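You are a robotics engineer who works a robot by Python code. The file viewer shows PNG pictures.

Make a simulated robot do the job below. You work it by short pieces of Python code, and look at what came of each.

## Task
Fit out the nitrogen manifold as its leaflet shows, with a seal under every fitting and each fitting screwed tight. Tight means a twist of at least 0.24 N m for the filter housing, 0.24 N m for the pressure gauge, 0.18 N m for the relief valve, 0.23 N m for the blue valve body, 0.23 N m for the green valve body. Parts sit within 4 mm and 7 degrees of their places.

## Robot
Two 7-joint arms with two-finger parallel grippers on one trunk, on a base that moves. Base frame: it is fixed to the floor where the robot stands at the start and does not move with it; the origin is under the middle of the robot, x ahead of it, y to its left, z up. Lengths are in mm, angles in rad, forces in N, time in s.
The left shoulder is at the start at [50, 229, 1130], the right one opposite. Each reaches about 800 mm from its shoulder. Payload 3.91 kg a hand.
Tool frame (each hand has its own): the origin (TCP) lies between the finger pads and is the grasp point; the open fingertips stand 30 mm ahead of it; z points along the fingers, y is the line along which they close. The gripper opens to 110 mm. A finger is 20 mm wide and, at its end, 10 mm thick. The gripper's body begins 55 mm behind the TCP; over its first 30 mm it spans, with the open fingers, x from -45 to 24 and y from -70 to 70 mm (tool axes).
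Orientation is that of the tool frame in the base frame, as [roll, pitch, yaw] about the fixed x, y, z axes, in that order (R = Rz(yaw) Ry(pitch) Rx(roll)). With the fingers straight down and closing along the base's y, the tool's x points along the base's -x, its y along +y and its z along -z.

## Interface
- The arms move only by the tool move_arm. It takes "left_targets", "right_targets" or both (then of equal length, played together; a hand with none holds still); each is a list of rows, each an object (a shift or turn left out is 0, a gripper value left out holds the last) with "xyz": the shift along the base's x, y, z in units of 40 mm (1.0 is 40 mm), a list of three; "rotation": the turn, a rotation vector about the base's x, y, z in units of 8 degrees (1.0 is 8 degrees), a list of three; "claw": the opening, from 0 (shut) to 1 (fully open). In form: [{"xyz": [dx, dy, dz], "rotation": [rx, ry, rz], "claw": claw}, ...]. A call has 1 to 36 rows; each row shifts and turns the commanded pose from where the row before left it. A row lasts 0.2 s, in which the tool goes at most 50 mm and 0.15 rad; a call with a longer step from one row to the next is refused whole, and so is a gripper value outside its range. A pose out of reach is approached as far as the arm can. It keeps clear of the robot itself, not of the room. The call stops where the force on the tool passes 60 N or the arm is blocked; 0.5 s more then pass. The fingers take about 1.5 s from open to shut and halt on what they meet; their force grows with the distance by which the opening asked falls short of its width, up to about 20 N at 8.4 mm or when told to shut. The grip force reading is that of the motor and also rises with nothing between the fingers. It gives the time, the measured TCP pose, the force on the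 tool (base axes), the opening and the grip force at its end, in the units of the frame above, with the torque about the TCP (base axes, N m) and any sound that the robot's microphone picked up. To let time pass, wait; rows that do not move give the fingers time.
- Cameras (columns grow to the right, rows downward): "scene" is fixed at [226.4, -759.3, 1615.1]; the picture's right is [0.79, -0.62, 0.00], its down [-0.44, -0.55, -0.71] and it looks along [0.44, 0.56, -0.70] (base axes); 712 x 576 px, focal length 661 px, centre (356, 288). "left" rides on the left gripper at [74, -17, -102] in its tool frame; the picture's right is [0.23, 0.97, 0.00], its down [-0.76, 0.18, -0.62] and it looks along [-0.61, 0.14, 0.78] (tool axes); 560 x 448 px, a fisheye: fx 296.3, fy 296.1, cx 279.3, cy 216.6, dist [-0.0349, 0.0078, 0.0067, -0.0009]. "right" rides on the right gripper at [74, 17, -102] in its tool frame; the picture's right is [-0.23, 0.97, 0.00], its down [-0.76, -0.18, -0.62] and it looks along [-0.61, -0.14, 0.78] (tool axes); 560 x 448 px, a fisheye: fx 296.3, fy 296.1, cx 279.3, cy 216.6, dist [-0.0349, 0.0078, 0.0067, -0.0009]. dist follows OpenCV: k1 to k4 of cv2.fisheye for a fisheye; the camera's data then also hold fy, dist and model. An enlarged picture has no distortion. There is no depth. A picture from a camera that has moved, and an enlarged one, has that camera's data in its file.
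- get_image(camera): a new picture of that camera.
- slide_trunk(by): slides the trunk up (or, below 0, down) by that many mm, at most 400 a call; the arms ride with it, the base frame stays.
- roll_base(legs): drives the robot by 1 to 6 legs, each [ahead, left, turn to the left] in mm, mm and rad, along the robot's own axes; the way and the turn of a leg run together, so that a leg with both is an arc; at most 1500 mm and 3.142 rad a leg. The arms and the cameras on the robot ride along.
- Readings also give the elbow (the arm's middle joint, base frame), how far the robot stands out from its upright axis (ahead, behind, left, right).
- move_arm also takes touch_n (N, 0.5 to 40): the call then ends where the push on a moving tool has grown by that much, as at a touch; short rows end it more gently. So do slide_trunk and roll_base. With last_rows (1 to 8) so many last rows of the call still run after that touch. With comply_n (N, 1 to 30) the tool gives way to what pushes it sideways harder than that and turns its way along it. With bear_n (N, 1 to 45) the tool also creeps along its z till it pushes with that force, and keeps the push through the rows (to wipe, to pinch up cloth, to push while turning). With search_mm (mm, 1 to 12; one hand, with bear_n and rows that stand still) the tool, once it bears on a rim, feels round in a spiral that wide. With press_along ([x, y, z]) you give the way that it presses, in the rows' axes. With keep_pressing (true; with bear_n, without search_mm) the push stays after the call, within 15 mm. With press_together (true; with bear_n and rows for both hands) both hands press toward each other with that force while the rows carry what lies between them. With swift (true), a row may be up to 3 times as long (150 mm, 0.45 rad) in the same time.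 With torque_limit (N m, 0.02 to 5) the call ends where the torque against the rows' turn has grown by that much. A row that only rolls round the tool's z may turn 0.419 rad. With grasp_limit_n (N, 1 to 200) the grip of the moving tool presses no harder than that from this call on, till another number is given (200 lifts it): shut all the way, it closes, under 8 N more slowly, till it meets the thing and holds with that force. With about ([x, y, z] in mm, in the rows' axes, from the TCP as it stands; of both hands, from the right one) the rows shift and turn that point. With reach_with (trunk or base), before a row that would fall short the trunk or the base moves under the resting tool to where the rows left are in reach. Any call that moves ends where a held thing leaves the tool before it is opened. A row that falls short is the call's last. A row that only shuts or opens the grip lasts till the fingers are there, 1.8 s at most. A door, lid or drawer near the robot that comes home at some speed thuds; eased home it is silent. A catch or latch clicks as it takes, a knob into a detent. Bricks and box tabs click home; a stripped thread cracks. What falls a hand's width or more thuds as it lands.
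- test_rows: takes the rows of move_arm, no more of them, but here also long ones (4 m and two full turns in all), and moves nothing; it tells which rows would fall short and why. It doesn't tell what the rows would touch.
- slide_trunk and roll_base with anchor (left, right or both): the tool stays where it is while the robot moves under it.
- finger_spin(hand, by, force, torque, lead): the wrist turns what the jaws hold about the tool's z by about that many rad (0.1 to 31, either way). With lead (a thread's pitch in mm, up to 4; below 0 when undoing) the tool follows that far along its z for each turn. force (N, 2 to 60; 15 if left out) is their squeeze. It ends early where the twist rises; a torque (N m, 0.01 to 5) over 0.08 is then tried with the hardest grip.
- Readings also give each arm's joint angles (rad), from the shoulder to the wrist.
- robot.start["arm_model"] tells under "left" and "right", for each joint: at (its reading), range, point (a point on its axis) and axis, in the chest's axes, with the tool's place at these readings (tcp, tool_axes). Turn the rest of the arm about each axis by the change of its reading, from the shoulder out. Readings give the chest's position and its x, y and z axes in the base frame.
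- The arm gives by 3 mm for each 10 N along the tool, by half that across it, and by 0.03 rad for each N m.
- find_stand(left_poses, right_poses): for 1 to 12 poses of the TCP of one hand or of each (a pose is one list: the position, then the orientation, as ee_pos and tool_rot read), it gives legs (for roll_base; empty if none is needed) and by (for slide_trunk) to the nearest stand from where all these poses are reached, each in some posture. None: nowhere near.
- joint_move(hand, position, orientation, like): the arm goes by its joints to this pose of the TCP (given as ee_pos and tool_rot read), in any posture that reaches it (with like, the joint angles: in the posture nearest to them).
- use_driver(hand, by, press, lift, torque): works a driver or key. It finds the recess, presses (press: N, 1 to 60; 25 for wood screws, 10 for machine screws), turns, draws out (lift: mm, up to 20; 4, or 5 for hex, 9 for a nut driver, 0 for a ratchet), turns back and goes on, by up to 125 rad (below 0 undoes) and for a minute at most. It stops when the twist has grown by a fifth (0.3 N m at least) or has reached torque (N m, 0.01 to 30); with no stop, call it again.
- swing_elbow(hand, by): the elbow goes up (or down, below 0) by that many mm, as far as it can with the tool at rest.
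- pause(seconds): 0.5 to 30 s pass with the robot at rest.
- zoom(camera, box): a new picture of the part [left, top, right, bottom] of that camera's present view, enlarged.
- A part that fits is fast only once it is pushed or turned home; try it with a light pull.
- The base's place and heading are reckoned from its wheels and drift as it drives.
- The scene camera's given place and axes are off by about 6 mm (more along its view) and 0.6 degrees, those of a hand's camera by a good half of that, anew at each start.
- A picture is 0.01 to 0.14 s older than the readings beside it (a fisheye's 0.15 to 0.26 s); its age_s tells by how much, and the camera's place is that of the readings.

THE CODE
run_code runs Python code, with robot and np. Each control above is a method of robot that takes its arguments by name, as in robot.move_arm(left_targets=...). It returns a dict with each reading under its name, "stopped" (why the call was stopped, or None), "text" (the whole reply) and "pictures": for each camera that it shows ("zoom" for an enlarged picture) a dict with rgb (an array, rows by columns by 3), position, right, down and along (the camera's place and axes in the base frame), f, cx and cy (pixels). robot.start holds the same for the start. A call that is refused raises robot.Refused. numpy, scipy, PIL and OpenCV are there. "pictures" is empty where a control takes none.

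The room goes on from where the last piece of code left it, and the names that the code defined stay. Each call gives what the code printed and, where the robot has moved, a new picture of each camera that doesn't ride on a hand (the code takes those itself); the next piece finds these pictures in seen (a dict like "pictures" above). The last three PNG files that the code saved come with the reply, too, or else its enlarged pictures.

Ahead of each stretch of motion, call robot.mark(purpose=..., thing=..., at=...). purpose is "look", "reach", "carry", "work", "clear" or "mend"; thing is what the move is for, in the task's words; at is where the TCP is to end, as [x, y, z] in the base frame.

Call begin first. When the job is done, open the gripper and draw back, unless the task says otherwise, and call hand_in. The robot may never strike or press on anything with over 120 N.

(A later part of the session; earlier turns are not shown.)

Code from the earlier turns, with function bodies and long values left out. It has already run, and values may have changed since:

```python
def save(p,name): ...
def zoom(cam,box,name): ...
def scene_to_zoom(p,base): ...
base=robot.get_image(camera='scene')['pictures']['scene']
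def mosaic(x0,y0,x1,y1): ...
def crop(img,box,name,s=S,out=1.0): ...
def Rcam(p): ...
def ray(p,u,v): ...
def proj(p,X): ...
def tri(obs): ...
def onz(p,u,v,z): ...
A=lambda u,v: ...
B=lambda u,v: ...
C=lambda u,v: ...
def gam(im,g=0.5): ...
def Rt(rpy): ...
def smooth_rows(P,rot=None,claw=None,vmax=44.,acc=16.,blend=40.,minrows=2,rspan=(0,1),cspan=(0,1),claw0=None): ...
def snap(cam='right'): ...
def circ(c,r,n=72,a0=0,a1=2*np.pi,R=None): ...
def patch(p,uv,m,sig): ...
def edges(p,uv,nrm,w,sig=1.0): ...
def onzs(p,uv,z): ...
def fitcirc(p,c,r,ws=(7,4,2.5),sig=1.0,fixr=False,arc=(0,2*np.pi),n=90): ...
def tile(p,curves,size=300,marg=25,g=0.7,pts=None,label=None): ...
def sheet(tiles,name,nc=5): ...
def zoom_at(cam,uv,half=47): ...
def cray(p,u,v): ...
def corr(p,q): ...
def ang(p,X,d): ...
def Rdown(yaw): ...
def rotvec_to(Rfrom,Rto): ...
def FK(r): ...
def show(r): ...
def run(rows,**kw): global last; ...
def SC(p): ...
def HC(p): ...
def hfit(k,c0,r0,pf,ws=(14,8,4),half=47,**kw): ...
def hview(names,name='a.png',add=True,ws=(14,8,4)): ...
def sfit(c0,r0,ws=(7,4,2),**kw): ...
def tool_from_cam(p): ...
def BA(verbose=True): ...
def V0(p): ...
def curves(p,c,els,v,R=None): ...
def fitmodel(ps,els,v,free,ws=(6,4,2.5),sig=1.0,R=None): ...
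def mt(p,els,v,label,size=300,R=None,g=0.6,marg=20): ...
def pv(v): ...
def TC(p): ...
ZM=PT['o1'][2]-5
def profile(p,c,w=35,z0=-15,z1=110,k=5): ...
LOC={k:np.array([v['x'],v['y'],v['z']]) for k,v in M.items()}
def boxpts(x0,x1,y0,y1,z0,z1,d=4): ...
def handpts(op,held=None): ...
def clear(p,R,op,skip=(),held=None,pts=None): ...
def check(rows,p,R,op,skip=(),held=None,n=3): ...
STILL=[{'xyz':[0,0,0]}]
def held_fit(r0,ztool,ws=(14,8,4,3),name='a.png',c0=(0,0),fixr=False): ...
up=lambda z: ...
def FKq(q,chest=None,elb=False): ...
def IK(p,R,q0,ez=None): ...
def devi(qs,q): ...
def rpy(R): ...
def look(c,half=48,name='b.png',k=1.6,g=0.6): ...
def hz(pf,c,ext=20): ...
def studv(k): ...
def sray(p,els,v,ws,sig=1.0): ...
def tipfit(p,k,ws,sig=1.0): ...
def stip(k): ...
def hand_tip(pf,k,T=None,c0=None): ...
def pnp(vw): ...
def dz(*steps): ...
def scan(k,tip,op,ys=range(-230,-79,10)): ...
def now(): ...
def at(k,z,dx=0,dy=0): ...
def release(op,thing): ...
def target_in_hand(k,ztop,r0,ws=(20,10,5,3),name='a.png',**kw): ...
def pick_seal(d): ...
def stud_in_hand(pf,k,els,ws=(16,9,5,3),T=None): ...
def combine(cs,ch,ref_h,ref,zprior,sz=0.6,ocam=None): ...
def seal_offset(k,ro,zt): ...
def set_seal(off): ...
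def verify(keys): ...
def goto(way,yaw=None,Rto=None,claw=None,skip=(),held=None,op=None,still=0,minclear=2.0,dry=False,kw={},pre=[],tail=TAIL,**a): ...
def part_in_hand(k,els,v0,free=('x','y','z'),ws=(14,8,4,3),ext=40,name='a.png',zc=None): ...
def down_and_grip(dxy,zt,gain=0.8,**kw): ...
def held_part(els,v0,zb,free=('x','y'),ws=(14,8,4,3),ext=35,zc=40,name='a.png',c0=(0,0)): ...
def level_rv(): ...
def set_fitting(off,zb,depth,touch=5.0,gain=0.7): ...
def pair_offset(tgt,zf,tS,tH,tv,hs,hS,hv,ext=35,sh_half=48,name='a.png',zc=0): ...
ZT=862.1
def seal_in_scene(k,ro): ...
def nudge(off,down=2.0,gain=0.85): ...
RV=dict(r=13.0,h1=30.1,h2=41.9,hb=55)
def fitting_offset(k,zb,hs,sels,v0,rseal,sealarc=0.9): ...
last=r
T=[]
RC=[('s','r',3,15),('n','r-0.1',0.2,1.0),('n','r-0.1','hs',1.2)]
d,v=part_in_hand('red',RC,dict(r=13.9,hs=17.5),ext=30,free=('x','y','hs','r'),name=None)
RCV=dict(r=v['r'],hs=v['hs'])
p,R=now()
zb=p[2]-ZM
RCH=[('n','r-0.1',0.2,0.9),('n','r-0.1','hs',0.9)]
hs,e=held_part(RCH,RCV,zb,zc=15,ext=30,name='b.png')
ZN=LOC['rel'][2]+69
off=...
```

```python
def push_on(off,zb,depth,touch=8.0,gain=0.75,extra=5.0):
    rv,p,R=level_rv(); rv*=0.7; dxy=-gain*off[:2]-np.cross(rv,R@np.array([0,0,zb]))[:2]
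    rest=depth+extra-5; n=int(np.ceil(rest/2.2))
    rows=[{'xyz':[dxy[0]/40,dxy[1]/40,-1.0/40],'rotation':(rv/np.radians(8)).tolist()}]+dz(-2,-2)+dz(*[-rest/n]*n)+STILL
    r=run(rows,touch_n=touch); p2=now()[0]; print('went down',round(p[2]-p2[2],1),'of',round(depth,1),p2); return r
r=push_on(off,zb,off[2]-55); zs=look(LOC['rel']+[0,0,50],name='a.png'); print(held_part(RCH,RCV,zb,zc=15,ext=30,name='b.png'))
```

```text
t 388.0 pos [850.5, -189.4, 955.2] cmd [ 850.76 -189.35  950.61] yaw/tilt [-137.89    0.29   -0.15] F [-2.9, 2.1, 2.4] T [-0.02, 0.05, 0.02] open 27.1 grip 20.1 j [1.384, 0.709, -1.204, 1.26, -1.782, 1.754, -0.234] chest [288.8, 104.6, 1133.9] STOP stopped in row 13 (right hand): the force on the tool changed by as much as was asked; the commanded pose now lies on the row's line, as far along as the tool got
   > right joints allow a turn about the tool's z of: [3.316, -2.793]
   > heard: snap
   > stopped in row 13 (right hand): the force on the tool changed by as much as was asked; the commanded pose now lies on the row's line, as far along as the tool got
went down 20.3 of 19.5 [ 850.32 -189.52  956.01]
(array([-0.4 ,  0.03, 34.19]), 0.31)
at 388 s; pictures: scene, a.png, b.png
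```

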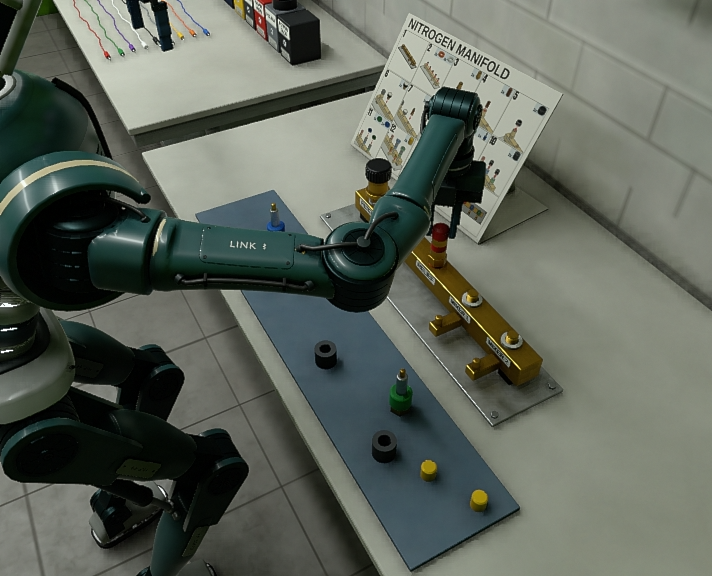

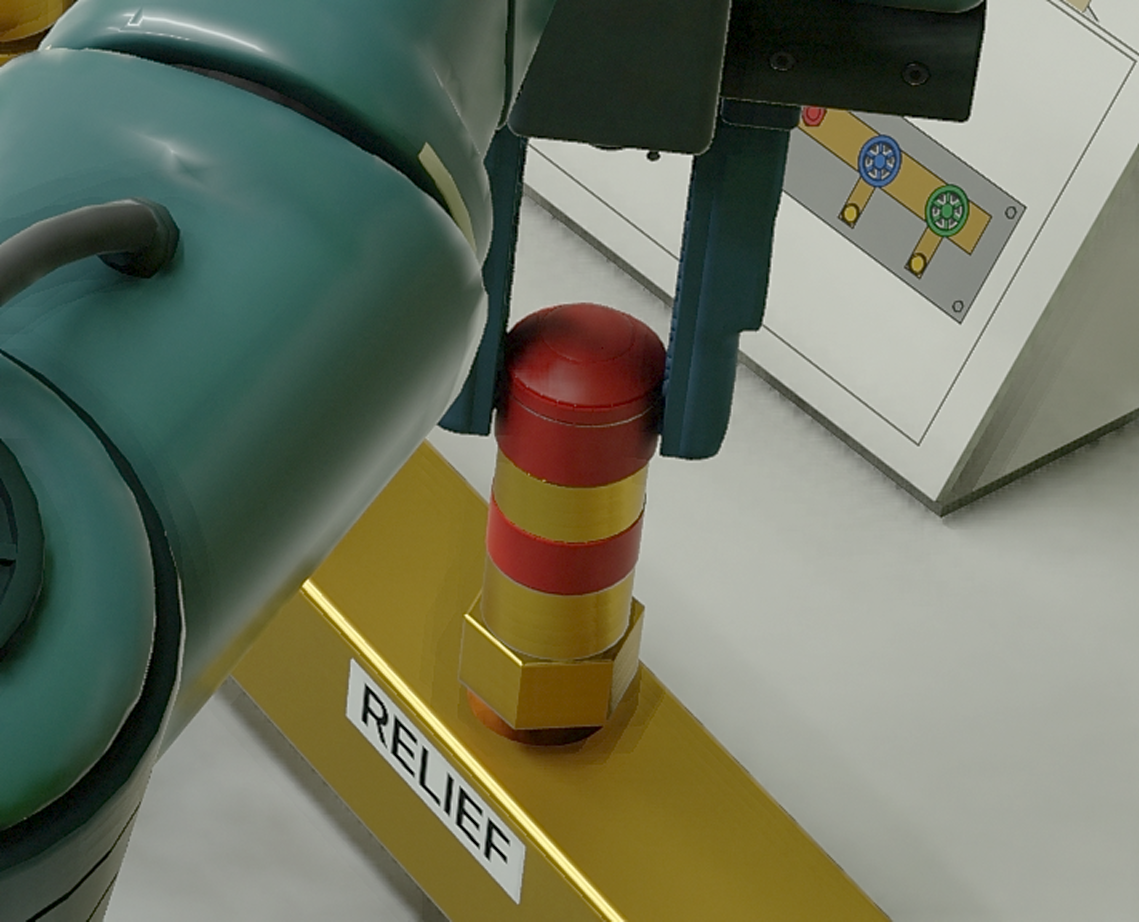

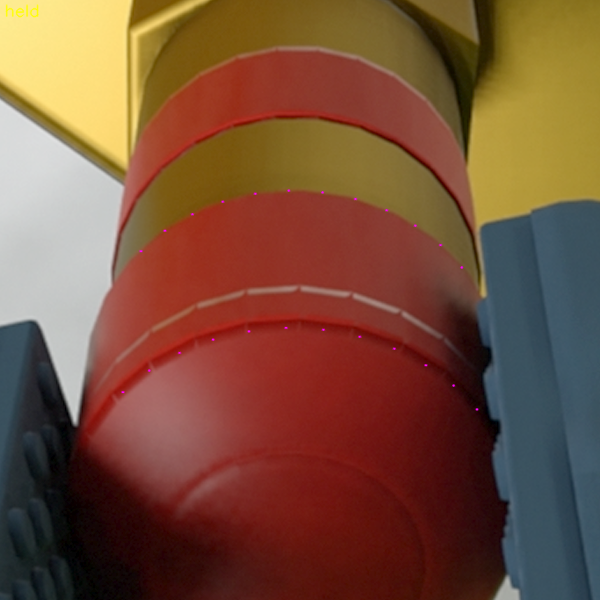

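```python
LOC['red']=LOC['rel']+[0,0,55]
scan('gv',18,46)
release(46,'red cap')
robot.mark(purpose='reach',thing='green valve body',at=at('gv',ZM+49))
r=goto([up(1005),at('gv',975),at('gv',ZM+75)],yaw=-142,claw=46/110,skip=('bar',),blend=[18,35])
VL=[('s','r',18,36),('n','r','hh',1.1),('n','rs','hb',1.3),('s','rs',46,62)]; VV=dict(r=16.3,hh=15,hb=40.2,rs=7.95)
d,v=part_in_hand('gv',VL,VV,ext=35,free=('x','y'),zc=40)
```

```text
gv [(-230, 28), (-220, 27), (-210, 28), (-200, 31), (-190, 35), (-180, 40), (-170, 46), (-160, 50), (-150, 55), (-140, 53), (-130, 49), (-120, 44), (-110, 38), (-100, 33), (-90, 30), (-80, 28)]
t 388.7 pos [851.1, -190.4, 954.6] cmd [ 850.76 -189.35  950.61] yaw/tilt [-137.89    0.29   -0.15] F [0.6, -0.2, 0.1] T [-0.04, 0.0, 0.0] open 46.2 grip 0.2 j [1.382, 0.709, -1.204, 1.257, -1.784, 1.752, -0.236] chest [289.2, 104.3, 1134.0]  
   > right joints allow a turn about the tool's z of: [3.316, -2.793]
16 rows {'gv': 8.2, 'red': 9.0, 'rel': 11.6, 'gauge': 49.7, 'S3': 50.5} 
t 392.0 pos [635.8, -349.2, 883.4] cmd [ 635.51 -349.28  882.58] yaw/tilt [-141.84    0.06   -0.09] F [0.2, -0.5, -0.3] T [0.0, 0.0, 0.0] open 46.2 grip 0.0 j [1.086, 1.58, -1.297, 1.944, -1.644, 1.372, -0.297] chest [288.3, 103.5, 1136.3]  
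   > right joints allow a turn about the tool's z of: [3.142, -2.618]
gv fixed z [0.4  1.65 0.  ] free [0.4  1.65 0.  ] {'err': 0.46} | rel tool [  0.31   1.47 -76.61] by reading [  0.09  -0.21 -76.03]
at 392 s; pictures: scene, a.png
```

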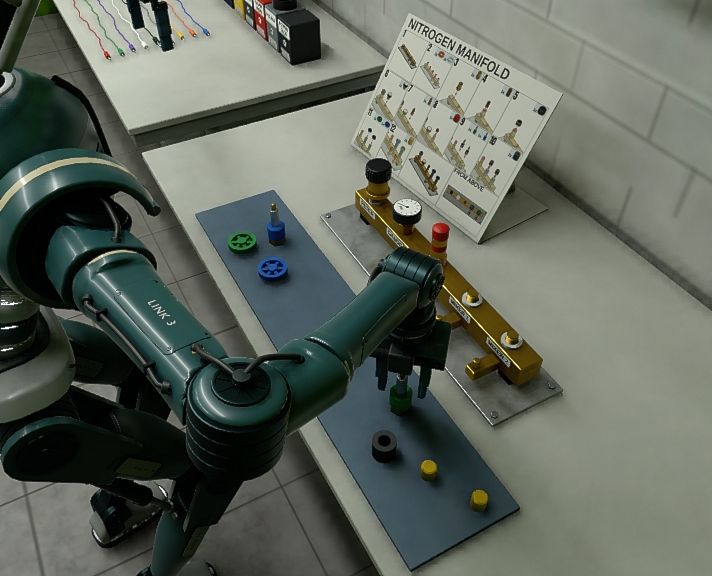

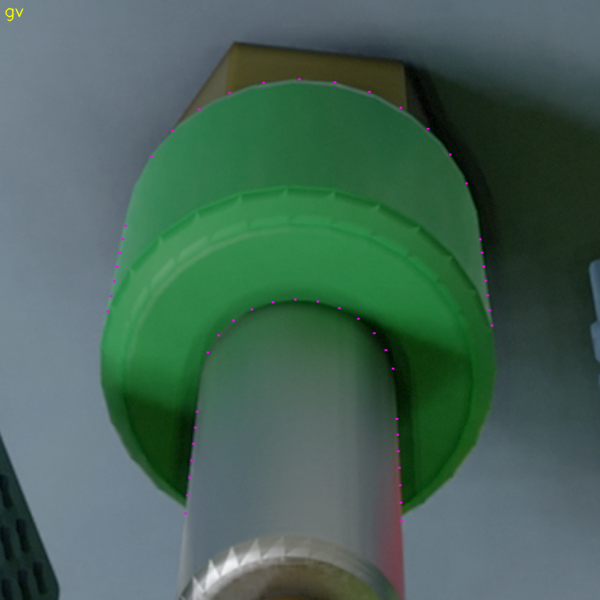

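```python
r=down_and_grip(d[:2],ZM+49.5,gain=0.7); p,R=now(); zb=p[2]-ZM; print(p,zb)
VH_=[('n','r','hh',0.9),('n','rs','hb',1.3),('s','rs',46,62)]
hs,e=held_part(VH_,VV,zb,zc=35,ext=35,name='b.png'); print(hs,e)
assert 28<last['right_opening']<35
robot.mark(purpose='carry',thing='green valve body to the MIXER 2 stud',at=at('S5',ZT+8+zb))
r=goto([up(950),at('S5',972),at('S5',879.8+5+zb)],yaw=-145,skip=('gv',),held=(17.5,zb),blend=[50,22])
VS=[('n','r','hh',1.0),('n','rs','hb',1.3),('s','rs',46,66)]
off=fitting_offset('S5',zb,hs,VS,VV,16)
```

```text
t 394.3 pos [635.7, -347.2, 855.2] cmd [ 635.64 -348.05  857.08] yaw/tilt [-141.84    0.06    0.38] F [0.5, 0.1, 0.2] T [0.02, 0.02, 0.0] open 32.2 grip 19.8 j [1.037, 1.557, -1.332, 1.929, -1.689, 1.293, -0.281] chest [288.2, 103.5, 1136.2]  
   > right joints allow a turn about the tool's z of: [3.142, -2.618]
[ 635.26 -347.54  855.65] 48.06608736426563
[ 0.35  0.12 48.07] 0.43
14 rows {'S5': 5.5, 'w3': 17.2, 'bar': 22.7, 's2': 46.1, 'O2': 47.8} 
t 397.2 pos [821.3, -389.0, 933.5] cmd [ 818.95 -388.74  932.87] yaw/tilt [-145.16   -0.34    0.09] F [-0.3, 0.0, -2.0] T [0.01, 0.0, 0.02] open 32.2 grip 20.0 j [1.325, 0.976, -1.15, 1.037, -1.803, 1.689, -0.593] chest [288.3, 103.8, 1132.3]  
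   > right joints allow a turn about the tool's z of: [3.665, -2.269]
scene [ 2.19 -1.77] 0.39 | hand [ 0.75 -2.18] 0.53 | reading [ 1.49 -0.4  23.35] | best [ 1.35 -2.14 24.31] [-0.41  0.57  0.65 -0.34 -0.14 -1.74  0.96]
at 397 s; pictures: scene, b.png, a.png
```

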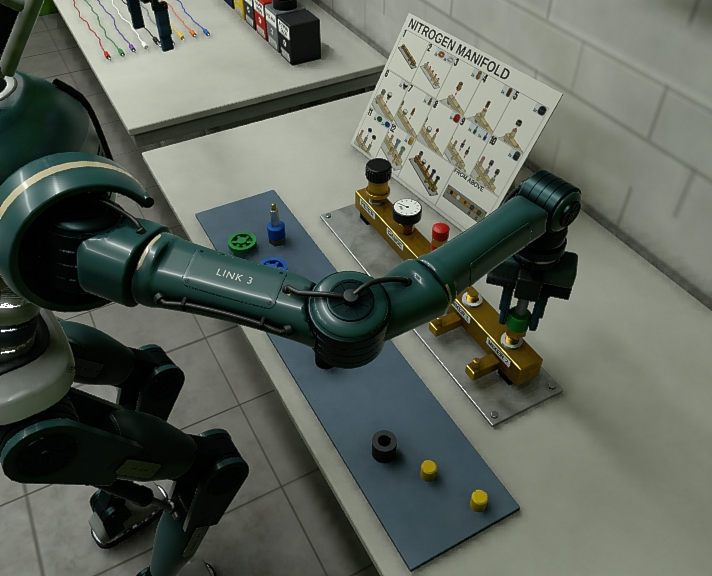

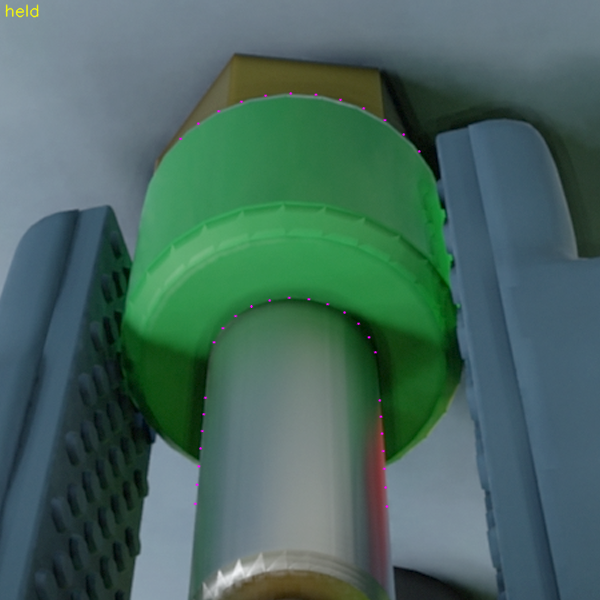

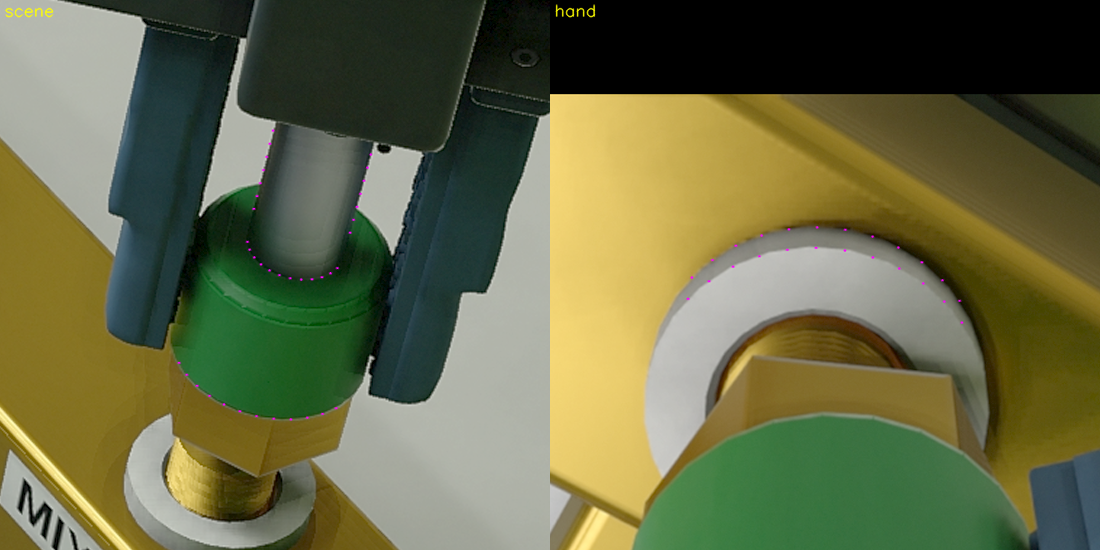

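```python
z0=now()[0][2]; r=set_fitting(off,zb,20,gain=0.75); hb=off[2]-(z0-now()[0][2]); print(held_part(VH_,VV,zb,zc=35,ext=35,name=None))
assert hb<9.8
robot.mark(purpose='work',thing='screw the green valve body tight',at=at('S5',ZT+4+zb))
r=robot.finger_spin(hand='right',by=27,torque=0.31,lead=1.5); last=r; show(r); print(now()[0])
zs=look(LOC['S5']+[0,0,25],name='a.png')
print(pv(fitmodel([zs],VS[:2],dict(VV,x=LOC['S5'][0],y=LOC['S5'][1],z=866.5),['z'],ws=(8,5,3))))
```

```text
t 400.3 pos [817.7, -386.3, 918.7] cmd [ 817.76 -387.22  912.87] yaw/tilt [-145.16    0.     -0.15] F [-0.3, 0.3, 1.1] T [-0.09, 0.12, 0.04] open 32.2 grip 19.9 j [1.29, 0.984, -1.148, 1.052, -1.794, 1.656, -0.586] chest [288.1, 104.0, 1132.3] STOP stopped in row 13 (right hand): the force on the tool changed by as much as was asked; the commanded pose now lies on the row's line, as far along as the tool got
   > right joints allow a turn about the tool's z of: [3.665, -2.443]
   > stopped in row 13 (right hand): the force on the tool changed by as much as was asked; the commanded pose now lies on the row's line, as far along as the tool got
went down 14.699540797560758 base above manifold 9.609688789547135 [ 817.68 -387.33  918.82]
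(array([ 0.44, -0.02, 48.07]), 0.45)
t 459.4 pos [818.2, -387.1, 915.2] cmd [ 817.76 -387.22  912.87] yaw/tilt [24.84  0.34 -0.78] F [-0.3, -0.2, 0.1] T [0.02, -0.01, 0.02] open 49.5 grip 0.0 j [1.161, 0.944, -0.911, 1.065, -1.95, 1.728, 2.716] chest [288.1, 104.0, 1132.3]  
   > fingers rolled: 19.024
   > strokes: 7
[ 817.64 -387.14  915.19]
{'r': 16.3, 'hh': 15.0, 'hb': 40.2, 'rs': 7.95, 'x': 818.95, 'y': -388.74, 'z': 866.39, 'err': 0.57}
at 459 s; pictures: scene, a.png
```

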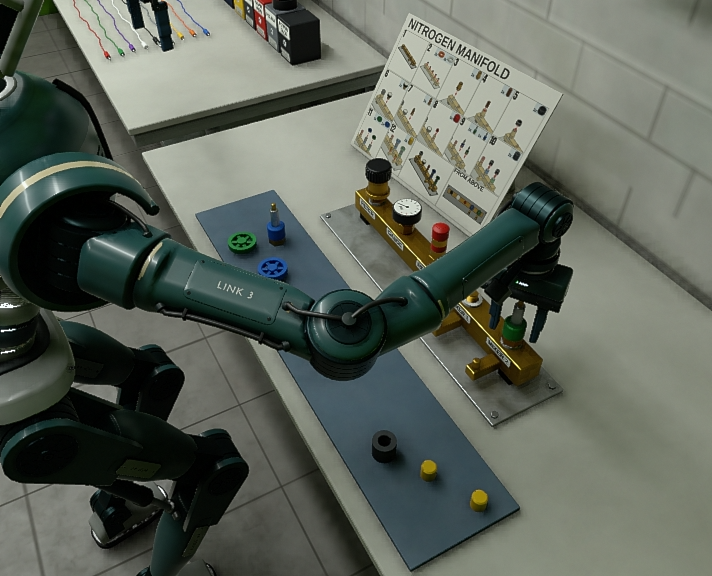

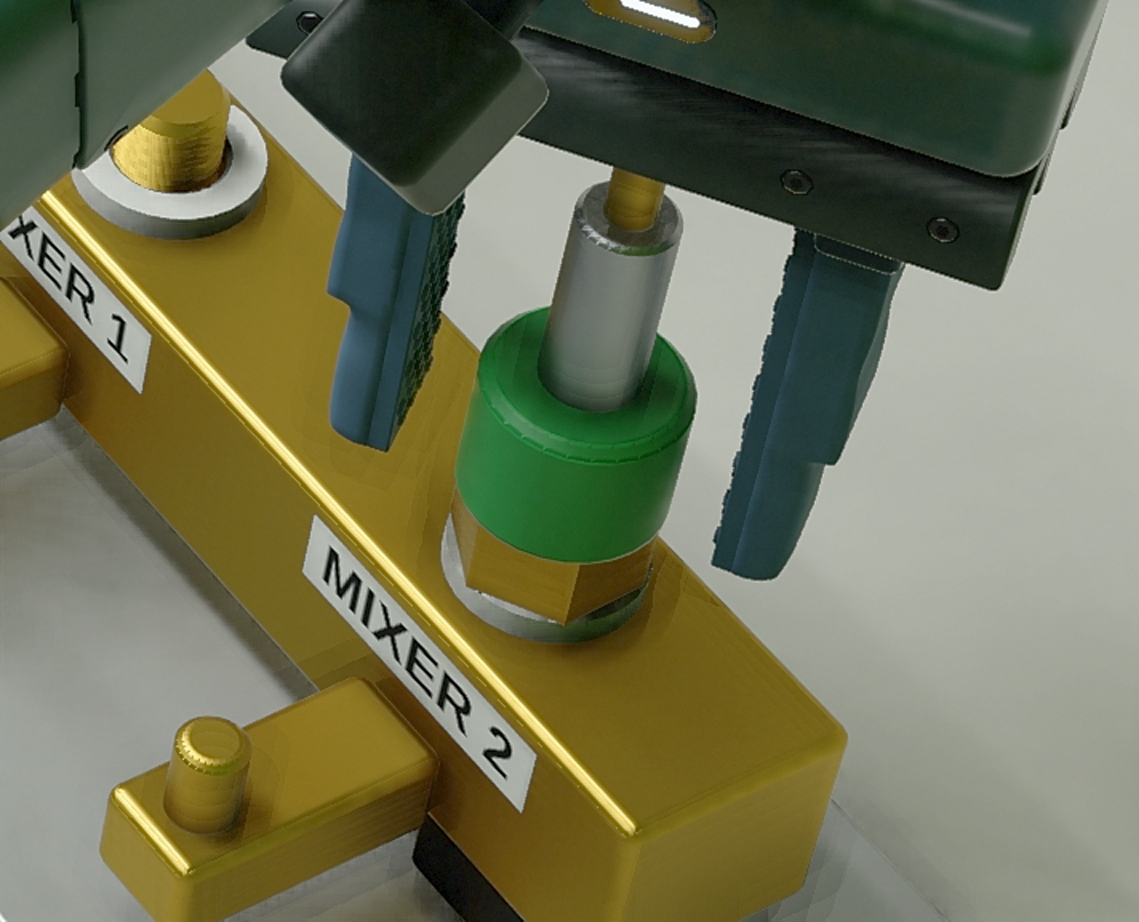

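```python
r=robot.finger_spin(hand='right',by=3,torque=0.31,lead=1.5); last=r; show(r); print(now()[0])
zs=look(LOC['S5']+[0,0,25],name='a.png')
```

```text
t 495.4 pos [818.2, -387.3, 914.2] cmd [ 817.76 -387.22  912.87] yaw/tilt [62.43  0.57  0.09] F [0.3, -0.4, -0.7] T [-0.03, -0.01, -0.03] open 50.4 grip 0.0 j [1.185, 0.949, -0.958, 1.056, -1.92, 1.714, 2.059] chest [288.1, 104.0, 1132.3] STOP the twist at the wrist rose to the torque asked for
   > fingers rolled: 2.147
   > strokes: 5
   > stopped: the twist at the wrist rose to the torque asked for
[ 817.55 -387.35  914.58]
at 495 s; pictures: scene, a.png
```

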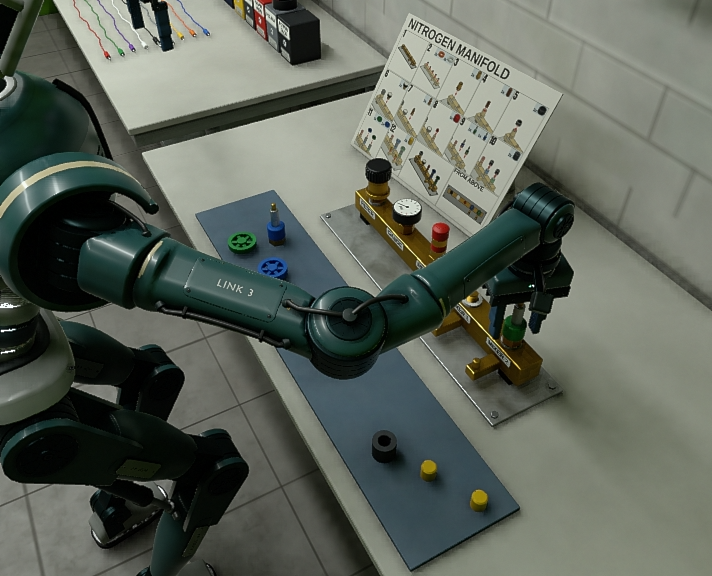

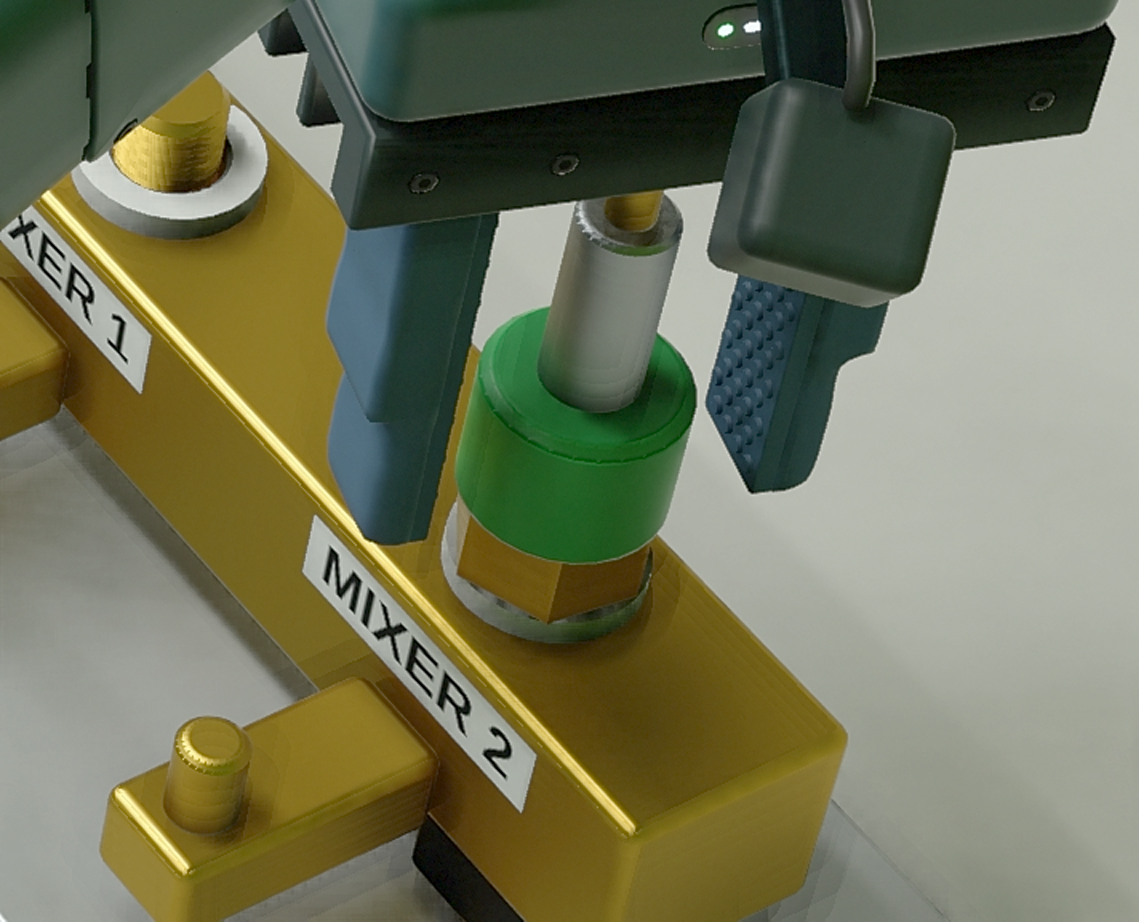

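```python
LOC['gv']=LOC['S5']+[0,0,4.3]
ps=SC(zoom_at('scene',proj(SC(base),LOC['bv']+[0,0,30])[0],48)); v=fitmodel([ps],VL,{**VV,'x':LOC['bv'][0],'y':LOC['bv'][1],'z':ZM},['x','y']); c=np.array([v['x'],v['y'],ZM]); print(c-LOC['bv'],v['err']); LOC['bv']=c
scan('bv',18,46)
robot.mark(purpose='reach',thing='blue valve body',at=at('bv',ZM+49))
r=goto([up(1010),at('bv',975),at('bv',ZM+75)],yaw=-180,claw=47/110,skip=('bar',),blend=[25,35],rspan=(0.05,0.85))
d,v=part_in_hand('bv',VL,VV,ext=35,free=('x','y'),zc=40)
```

```text
[ 0.15 -0.39  0.  ] 0.1819670107666199
bv [(-230, 21), (-220, 25), (-210, 30), (-200, 30), (-190, 29), (-180, 24), (-170, 19), (-160, 14), (-150, 9), (-140, 6), (-130, 4), (-120, 5), (-110, 5), (-100, 4), (-90, 4), (-80, 6)]
26 rows {'gv': 5.1, 'bv': 8.6, 'S5': 14.8, 'w3': 20.3, 'O2': 36.2} 
t 500.9 pos [699.6, 80.0, 881.8] cmd [700.    80.46 882.58] yaw/tilt [179.66   0.23   0.09] F [-0.7, -0.4, -0.6] T [0.0, -0.01, 0.0] open 47.5 grip 0.1 j [1.354, 0.34, -1.518, 1.756, -1.778, 1.588, 1.41] chest [288.3, 102.1, 1134.1]  
   > right joints allow a turn about the tool's z of: [1.571, -4.363]
bv fixed z [ 0.   -0.34  0.  ] free [-0.   -0.34  0.  ] {'err': 0.42} | rel tool [  0.8    0.71 -74.67] by reading [  0.78   0.8  -74.44]
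at 501 s; pictures: scene, a.png
```

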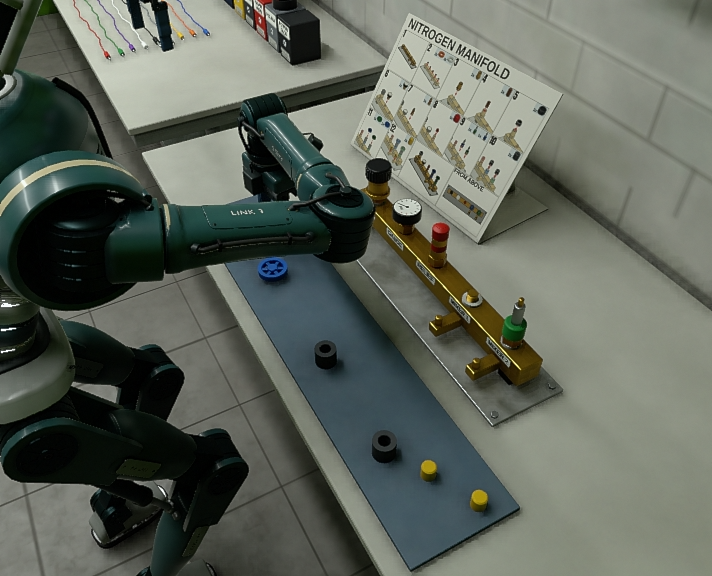

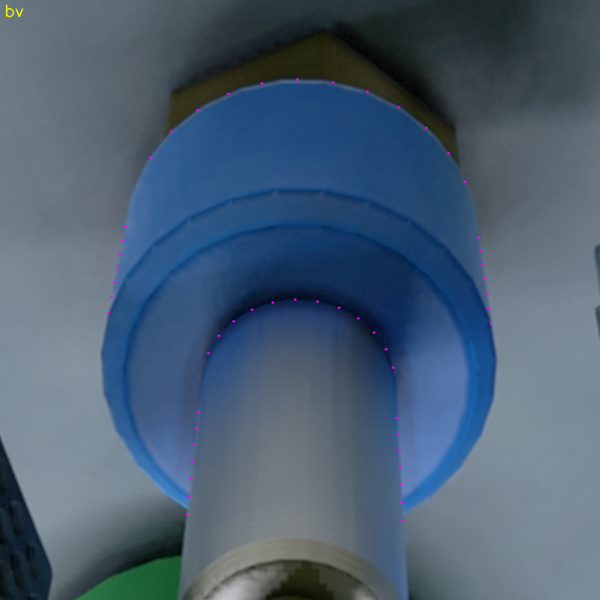

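```python
r=down_and_grip(d[:2],ZM+49.5,gain=0.7); p,R=now(); zb=p[2]-ZM; print(p,zb)
hs,e=held_part(VH_,VV,zb,zc=35,ext=35,name='b.png'); print(hs,e)
assert 28<last['right_opening']<35
robot.mark(purpose='carry',thing='blue valve body to the MIXER 1 stud',at=at('S4',ZT+8+zb))
r=goto([up(950),[770,-235,985],at('S4',980),at('S4',879.8+5+zb)],yaw=-142,skip=('bv',),held=(17.5,zb),blend=[50,60,25],minclear=4)
off=fitting_offset('S4',zb,hs,VS,VV,16)
```

```text
t 502.8 pos [699.5, 79.8, 857.0] cmd [699.78  80.16 857.08] yaw/tilt [179.66   0.23   0.09] F [0.3, 0.0, 0.7] T [0.02, 0.01, 0.03] open 32.3 grip 19.6 j [1.316, 0.337, -1.55, 1.735, -1.822, 1.548, 1.4] chest [288.3, 102.1, 1134.1]  
   > right joints allow a turn about the tool's z of: [1.745, -4.363]
[699.64  79.46 857.1 ] 49.52263143725304
[ 0.4  -0.   49.52] 0.78
19 rows {'S4': 5.5, 'w1': 17.2, 'gw': 22.1, 'bar': 22.7, 'bw': 38.4} 
t 506.8 pos [836.2, -286.6, 934.3] cmd [ 834.71 -289.81  934.32] yaw/tilt [-141.84   -0.46    0.15] F [-0.4, -0.2, -2.6] T [-0.02, 0.02, -0.01] open 32.2 grip 20.4 j [1.429, 0.897, -1.363, 1.215, -1.693, 1.637, -0.365] chest [288.4, 102.0, 1134.1]  
   > right joints allow a turn about the tool's z of: [3.316, -2.618]
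scene [1.95 0.6 ] 0.16 | hand [ 0.66 -0.53] 0.4 | reading [ 1.35  1.26 22.73] | best [ 1.11 -0.1  24.01] [ 0.02 -0.25  0.05  0.78 -0.24 -1.36  1.28]
at 507 s; pictures: scene, b.png, a.png
```

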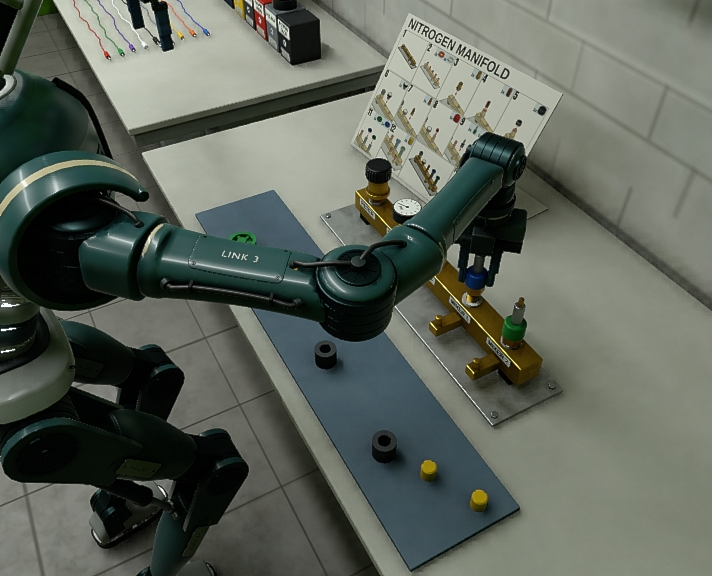

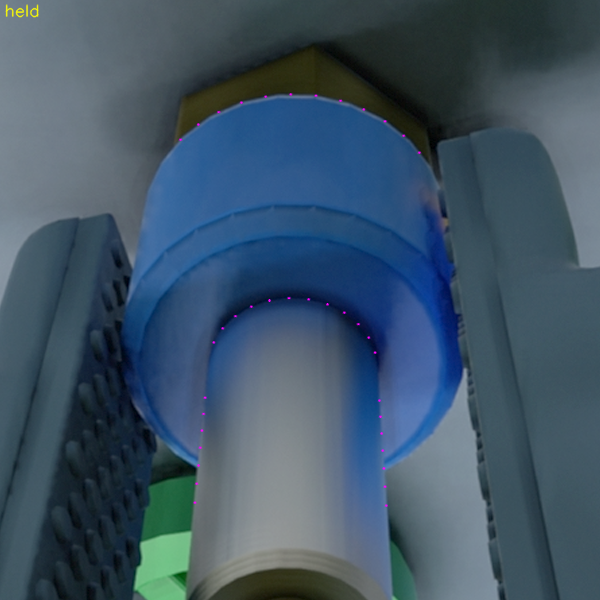

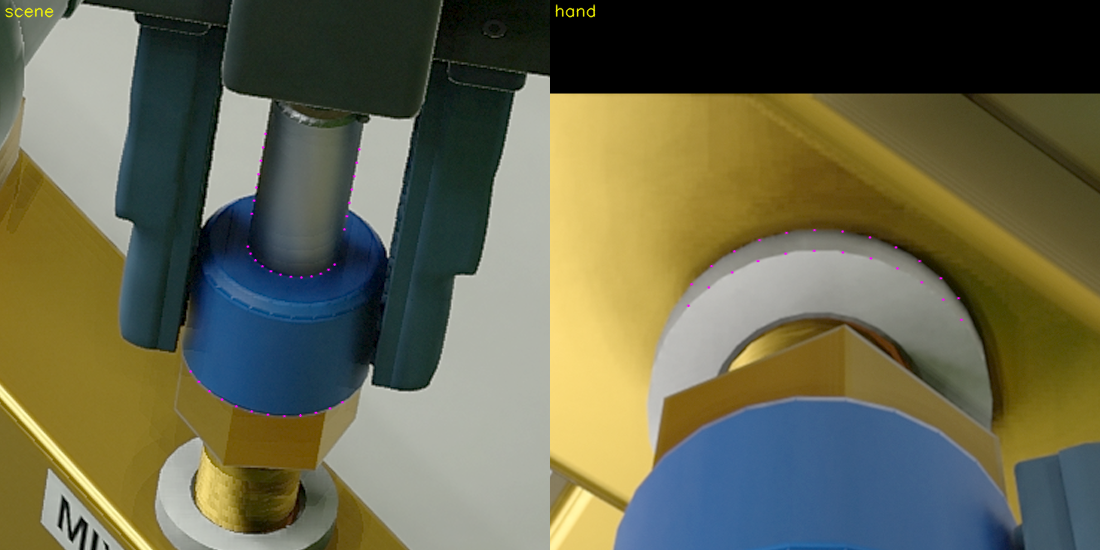

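```python
z0=now()[0][2]; r=set_fitting(off,zb,20,gain=0.7); hb=off[2]-(z0-now()[0][2]); print(held_part(VH_,VV,zb,zc=35,ext=35,name=None))
assert hb<10
print(min(min(clear(np.array(at('S4',ZT+4+zb-2)),Rdown(y),52,skip=('bv','S4','w1','bar')).values()) for y in range(0,360,10)))
robot.mark(purpose='work',thing='screw the blue valve body tight',at=at('S4',ZT+4+zb))
r=robot.finger_spin(hand='right',by=27,torque=0.31,lead=1.5); last=r; show(r); print(now()[0])
zs=look(LOC['S4']+[0,0,25],name='a.png')
print(pv(fitmodel([zs],VS[:2],dict(VV,x=LOC['S4'][0],y=LOC['S4'][1],z=866.5),['z'],ws=(8,5,3))))
```

```text
t 509.5 pos [834.5, -288.4, 919.7] cmd [ 833.77 -289.96  914.32] yaw/tilt [-141.96   -0.23   -0.03] F [-3.0, -2.0, -2.4] T [-0.01, -0.01, 0.04] open 32.2 grip 19.9 j [1.401, 0.902, -1.365, 1.22, -1.695, 1.606, -0.365] chest [288.2, 101.8, 1134.1] STOP stopped in row 11 (right hand): the force on the tool changed by as much as was asked; the commanded pose now lies on the row's line, as far along as the tool got
   > right joints allow a turn about the tool's z of: [3.316, -2.618]
   > stopped in row 11 (right hand): the force on the tool changed by as much as was asked; the commanded pose now lies on the row's line, as far along as the tool got
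went down 14.525540711114104 base above manifold 9.486724400676053 [ 834.08 -288.99  919.83]
(array([ 0.45,  0.02, 49.52]), 0.51)
24.982682062274467
t 568.1 pos [833.4, -287.4, 914.9] cmd [ 833.77 -289.96  914.32] yaw/tilt [47.76 -0.57 -0.15] F [0.5, -0.9, -0.1] T [0.0, -0.03, -0.01] open 50.2 grip 0.2 j [1.19, 0.857, -1.011, 1.227, -1.892, 1.723, 2.578] chest [288.3, 102.1, 1134.1]  
   > fingers rolled: 18.675
   > strokes: 7
[ 833.72 -288.51  915.17]
{'r': 16.3, 'hh': 15.0, 'hb': 40.2, 'rs': 7.95, 'x': 834.71, 'y': -289.81, 'z': 866.49, 'err': 0.28}
at 568 s; pictures: scene, a.png
```

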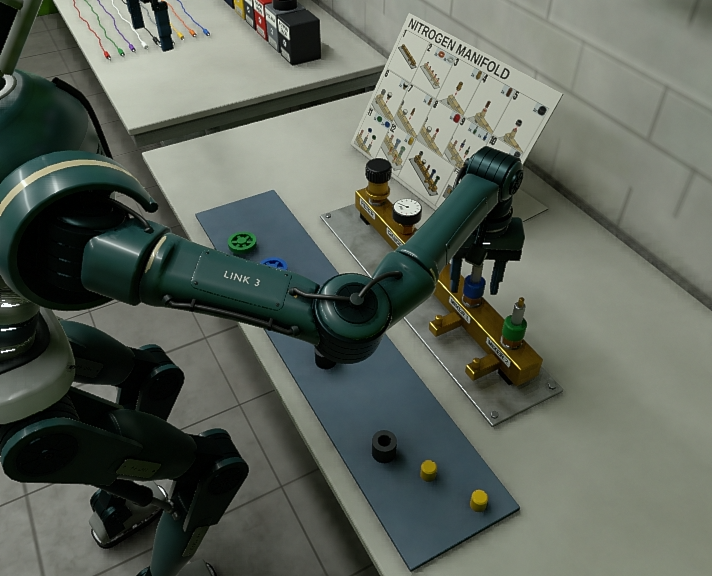

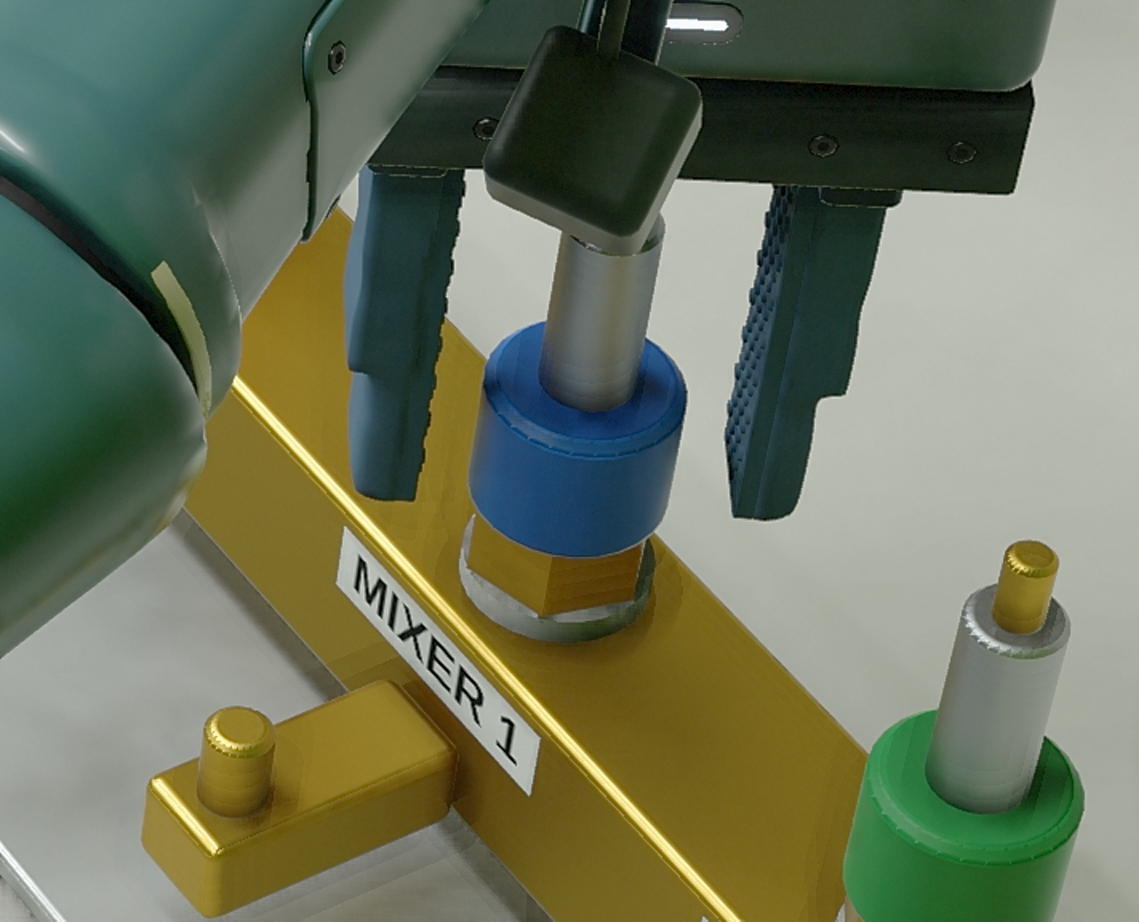

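```python
r=robot.finger_spin(hand='right',by=3,torque=0.31,lead=1.5,force=20); last=r; show(r); print(now()[0])
zs=look(LOC['S4']+[0,0,25],name='a.png')
```

```text
t 585.2 pos [833.3, -287.8, 915.0] cmd [ 833.77 -289.96  914.32] yaw/tilt [156.39   0.11  -0.03] F [-0.7, -0.2, 0.5] T [-0.01, 0.03, 0.01] open 49.1 grip 0.0 j [1.255, 0.876, -1.127, 1.223, -1.827, 1.682, 0.693] chest [288.3, 102.1, 1134.1] STOP the twist at the wrist rose to the torque asked for
   > fingers rolled: 0.017
   > strokes: 2
   > stopped: the twist at the wrist rose to the torque asked for
[ 833.57 -289.15  914.86]
at 585 s; pictures: scene, a.png
```

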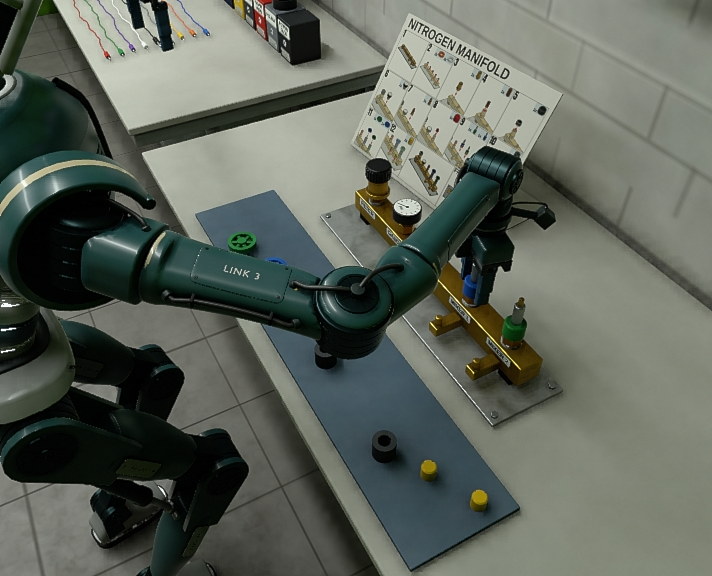

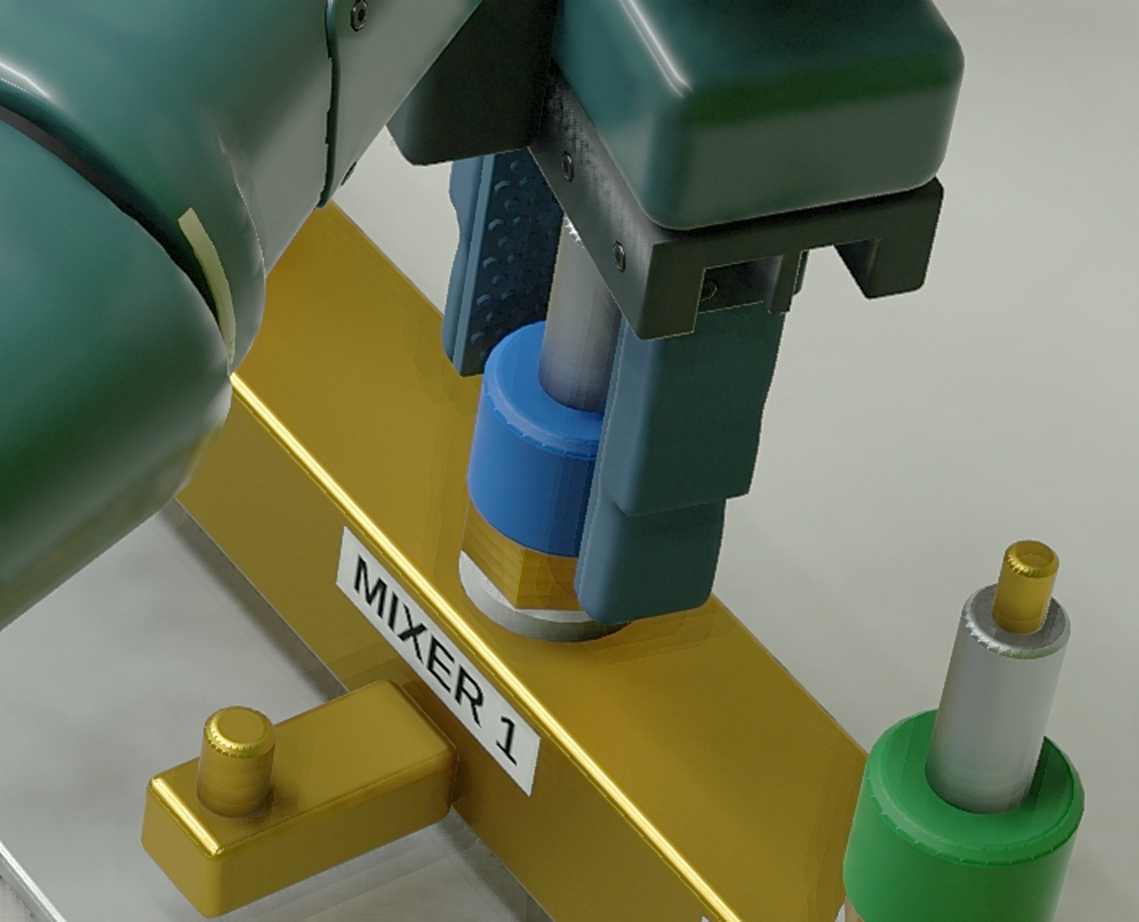

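```python
LOC['bv']=LOC['S4']+[0,0,4.3]
scan('s2',6,48)
robot.mark(purpose='reach',thing='black sleeve',at=at('s2',ZM+36))
r=goto([up(1010),at('s2',950),at('s2',ZM+30+30+3)],yaw=-160,claw=48/110,skip=('bar',),blend=[25,40],rspan=(0.15,0.9))
d=target_in_hand('s2',ZM+30,16.95); print(d)
```

```text
s2 [(-230, 44), (-220, 39), (-210, 33), (-200, 28), (-190, 23), (-180, 21), (-170, 20), (-160, 21), (-150, 21), (-140, 20), (-130, 22), (-120, 26), (-110, 32), (-100, 37), (-90, 43), (-80, 47)]
18 rows {'bv': 7.3, 's2': 7.7, 'S4': 17.1, 'w1': 21.6, 'y1': 25.5} 
t 588.9 pos [569.0, -391.9, 870.2] cmd [ 568.63 -392.68  870.58] yaw/tilt [-160.35    0.     -0.32] F [-0.4, -0.6, 0.2] T [-0.01, 0.01, 0.0] open 48.2 grip 0.0 j [0.993, 1.819, -1.349, 2.012, -1.588, 1.204, -0.138] chest [288.3, 102.1, 1133.8]  
   > right joints allow a turn about the tool's z of: [3.142, -2.793]
s2 seen vs known [0.56 0.73] scaled [-0.33  0.66 -1.56] dia 33.51 err 0.19 tool [ 568.88 -392.83  871.58]
[ -0.58   0.81 -35.57]
at 589 s; pictures: scene, a.png
```

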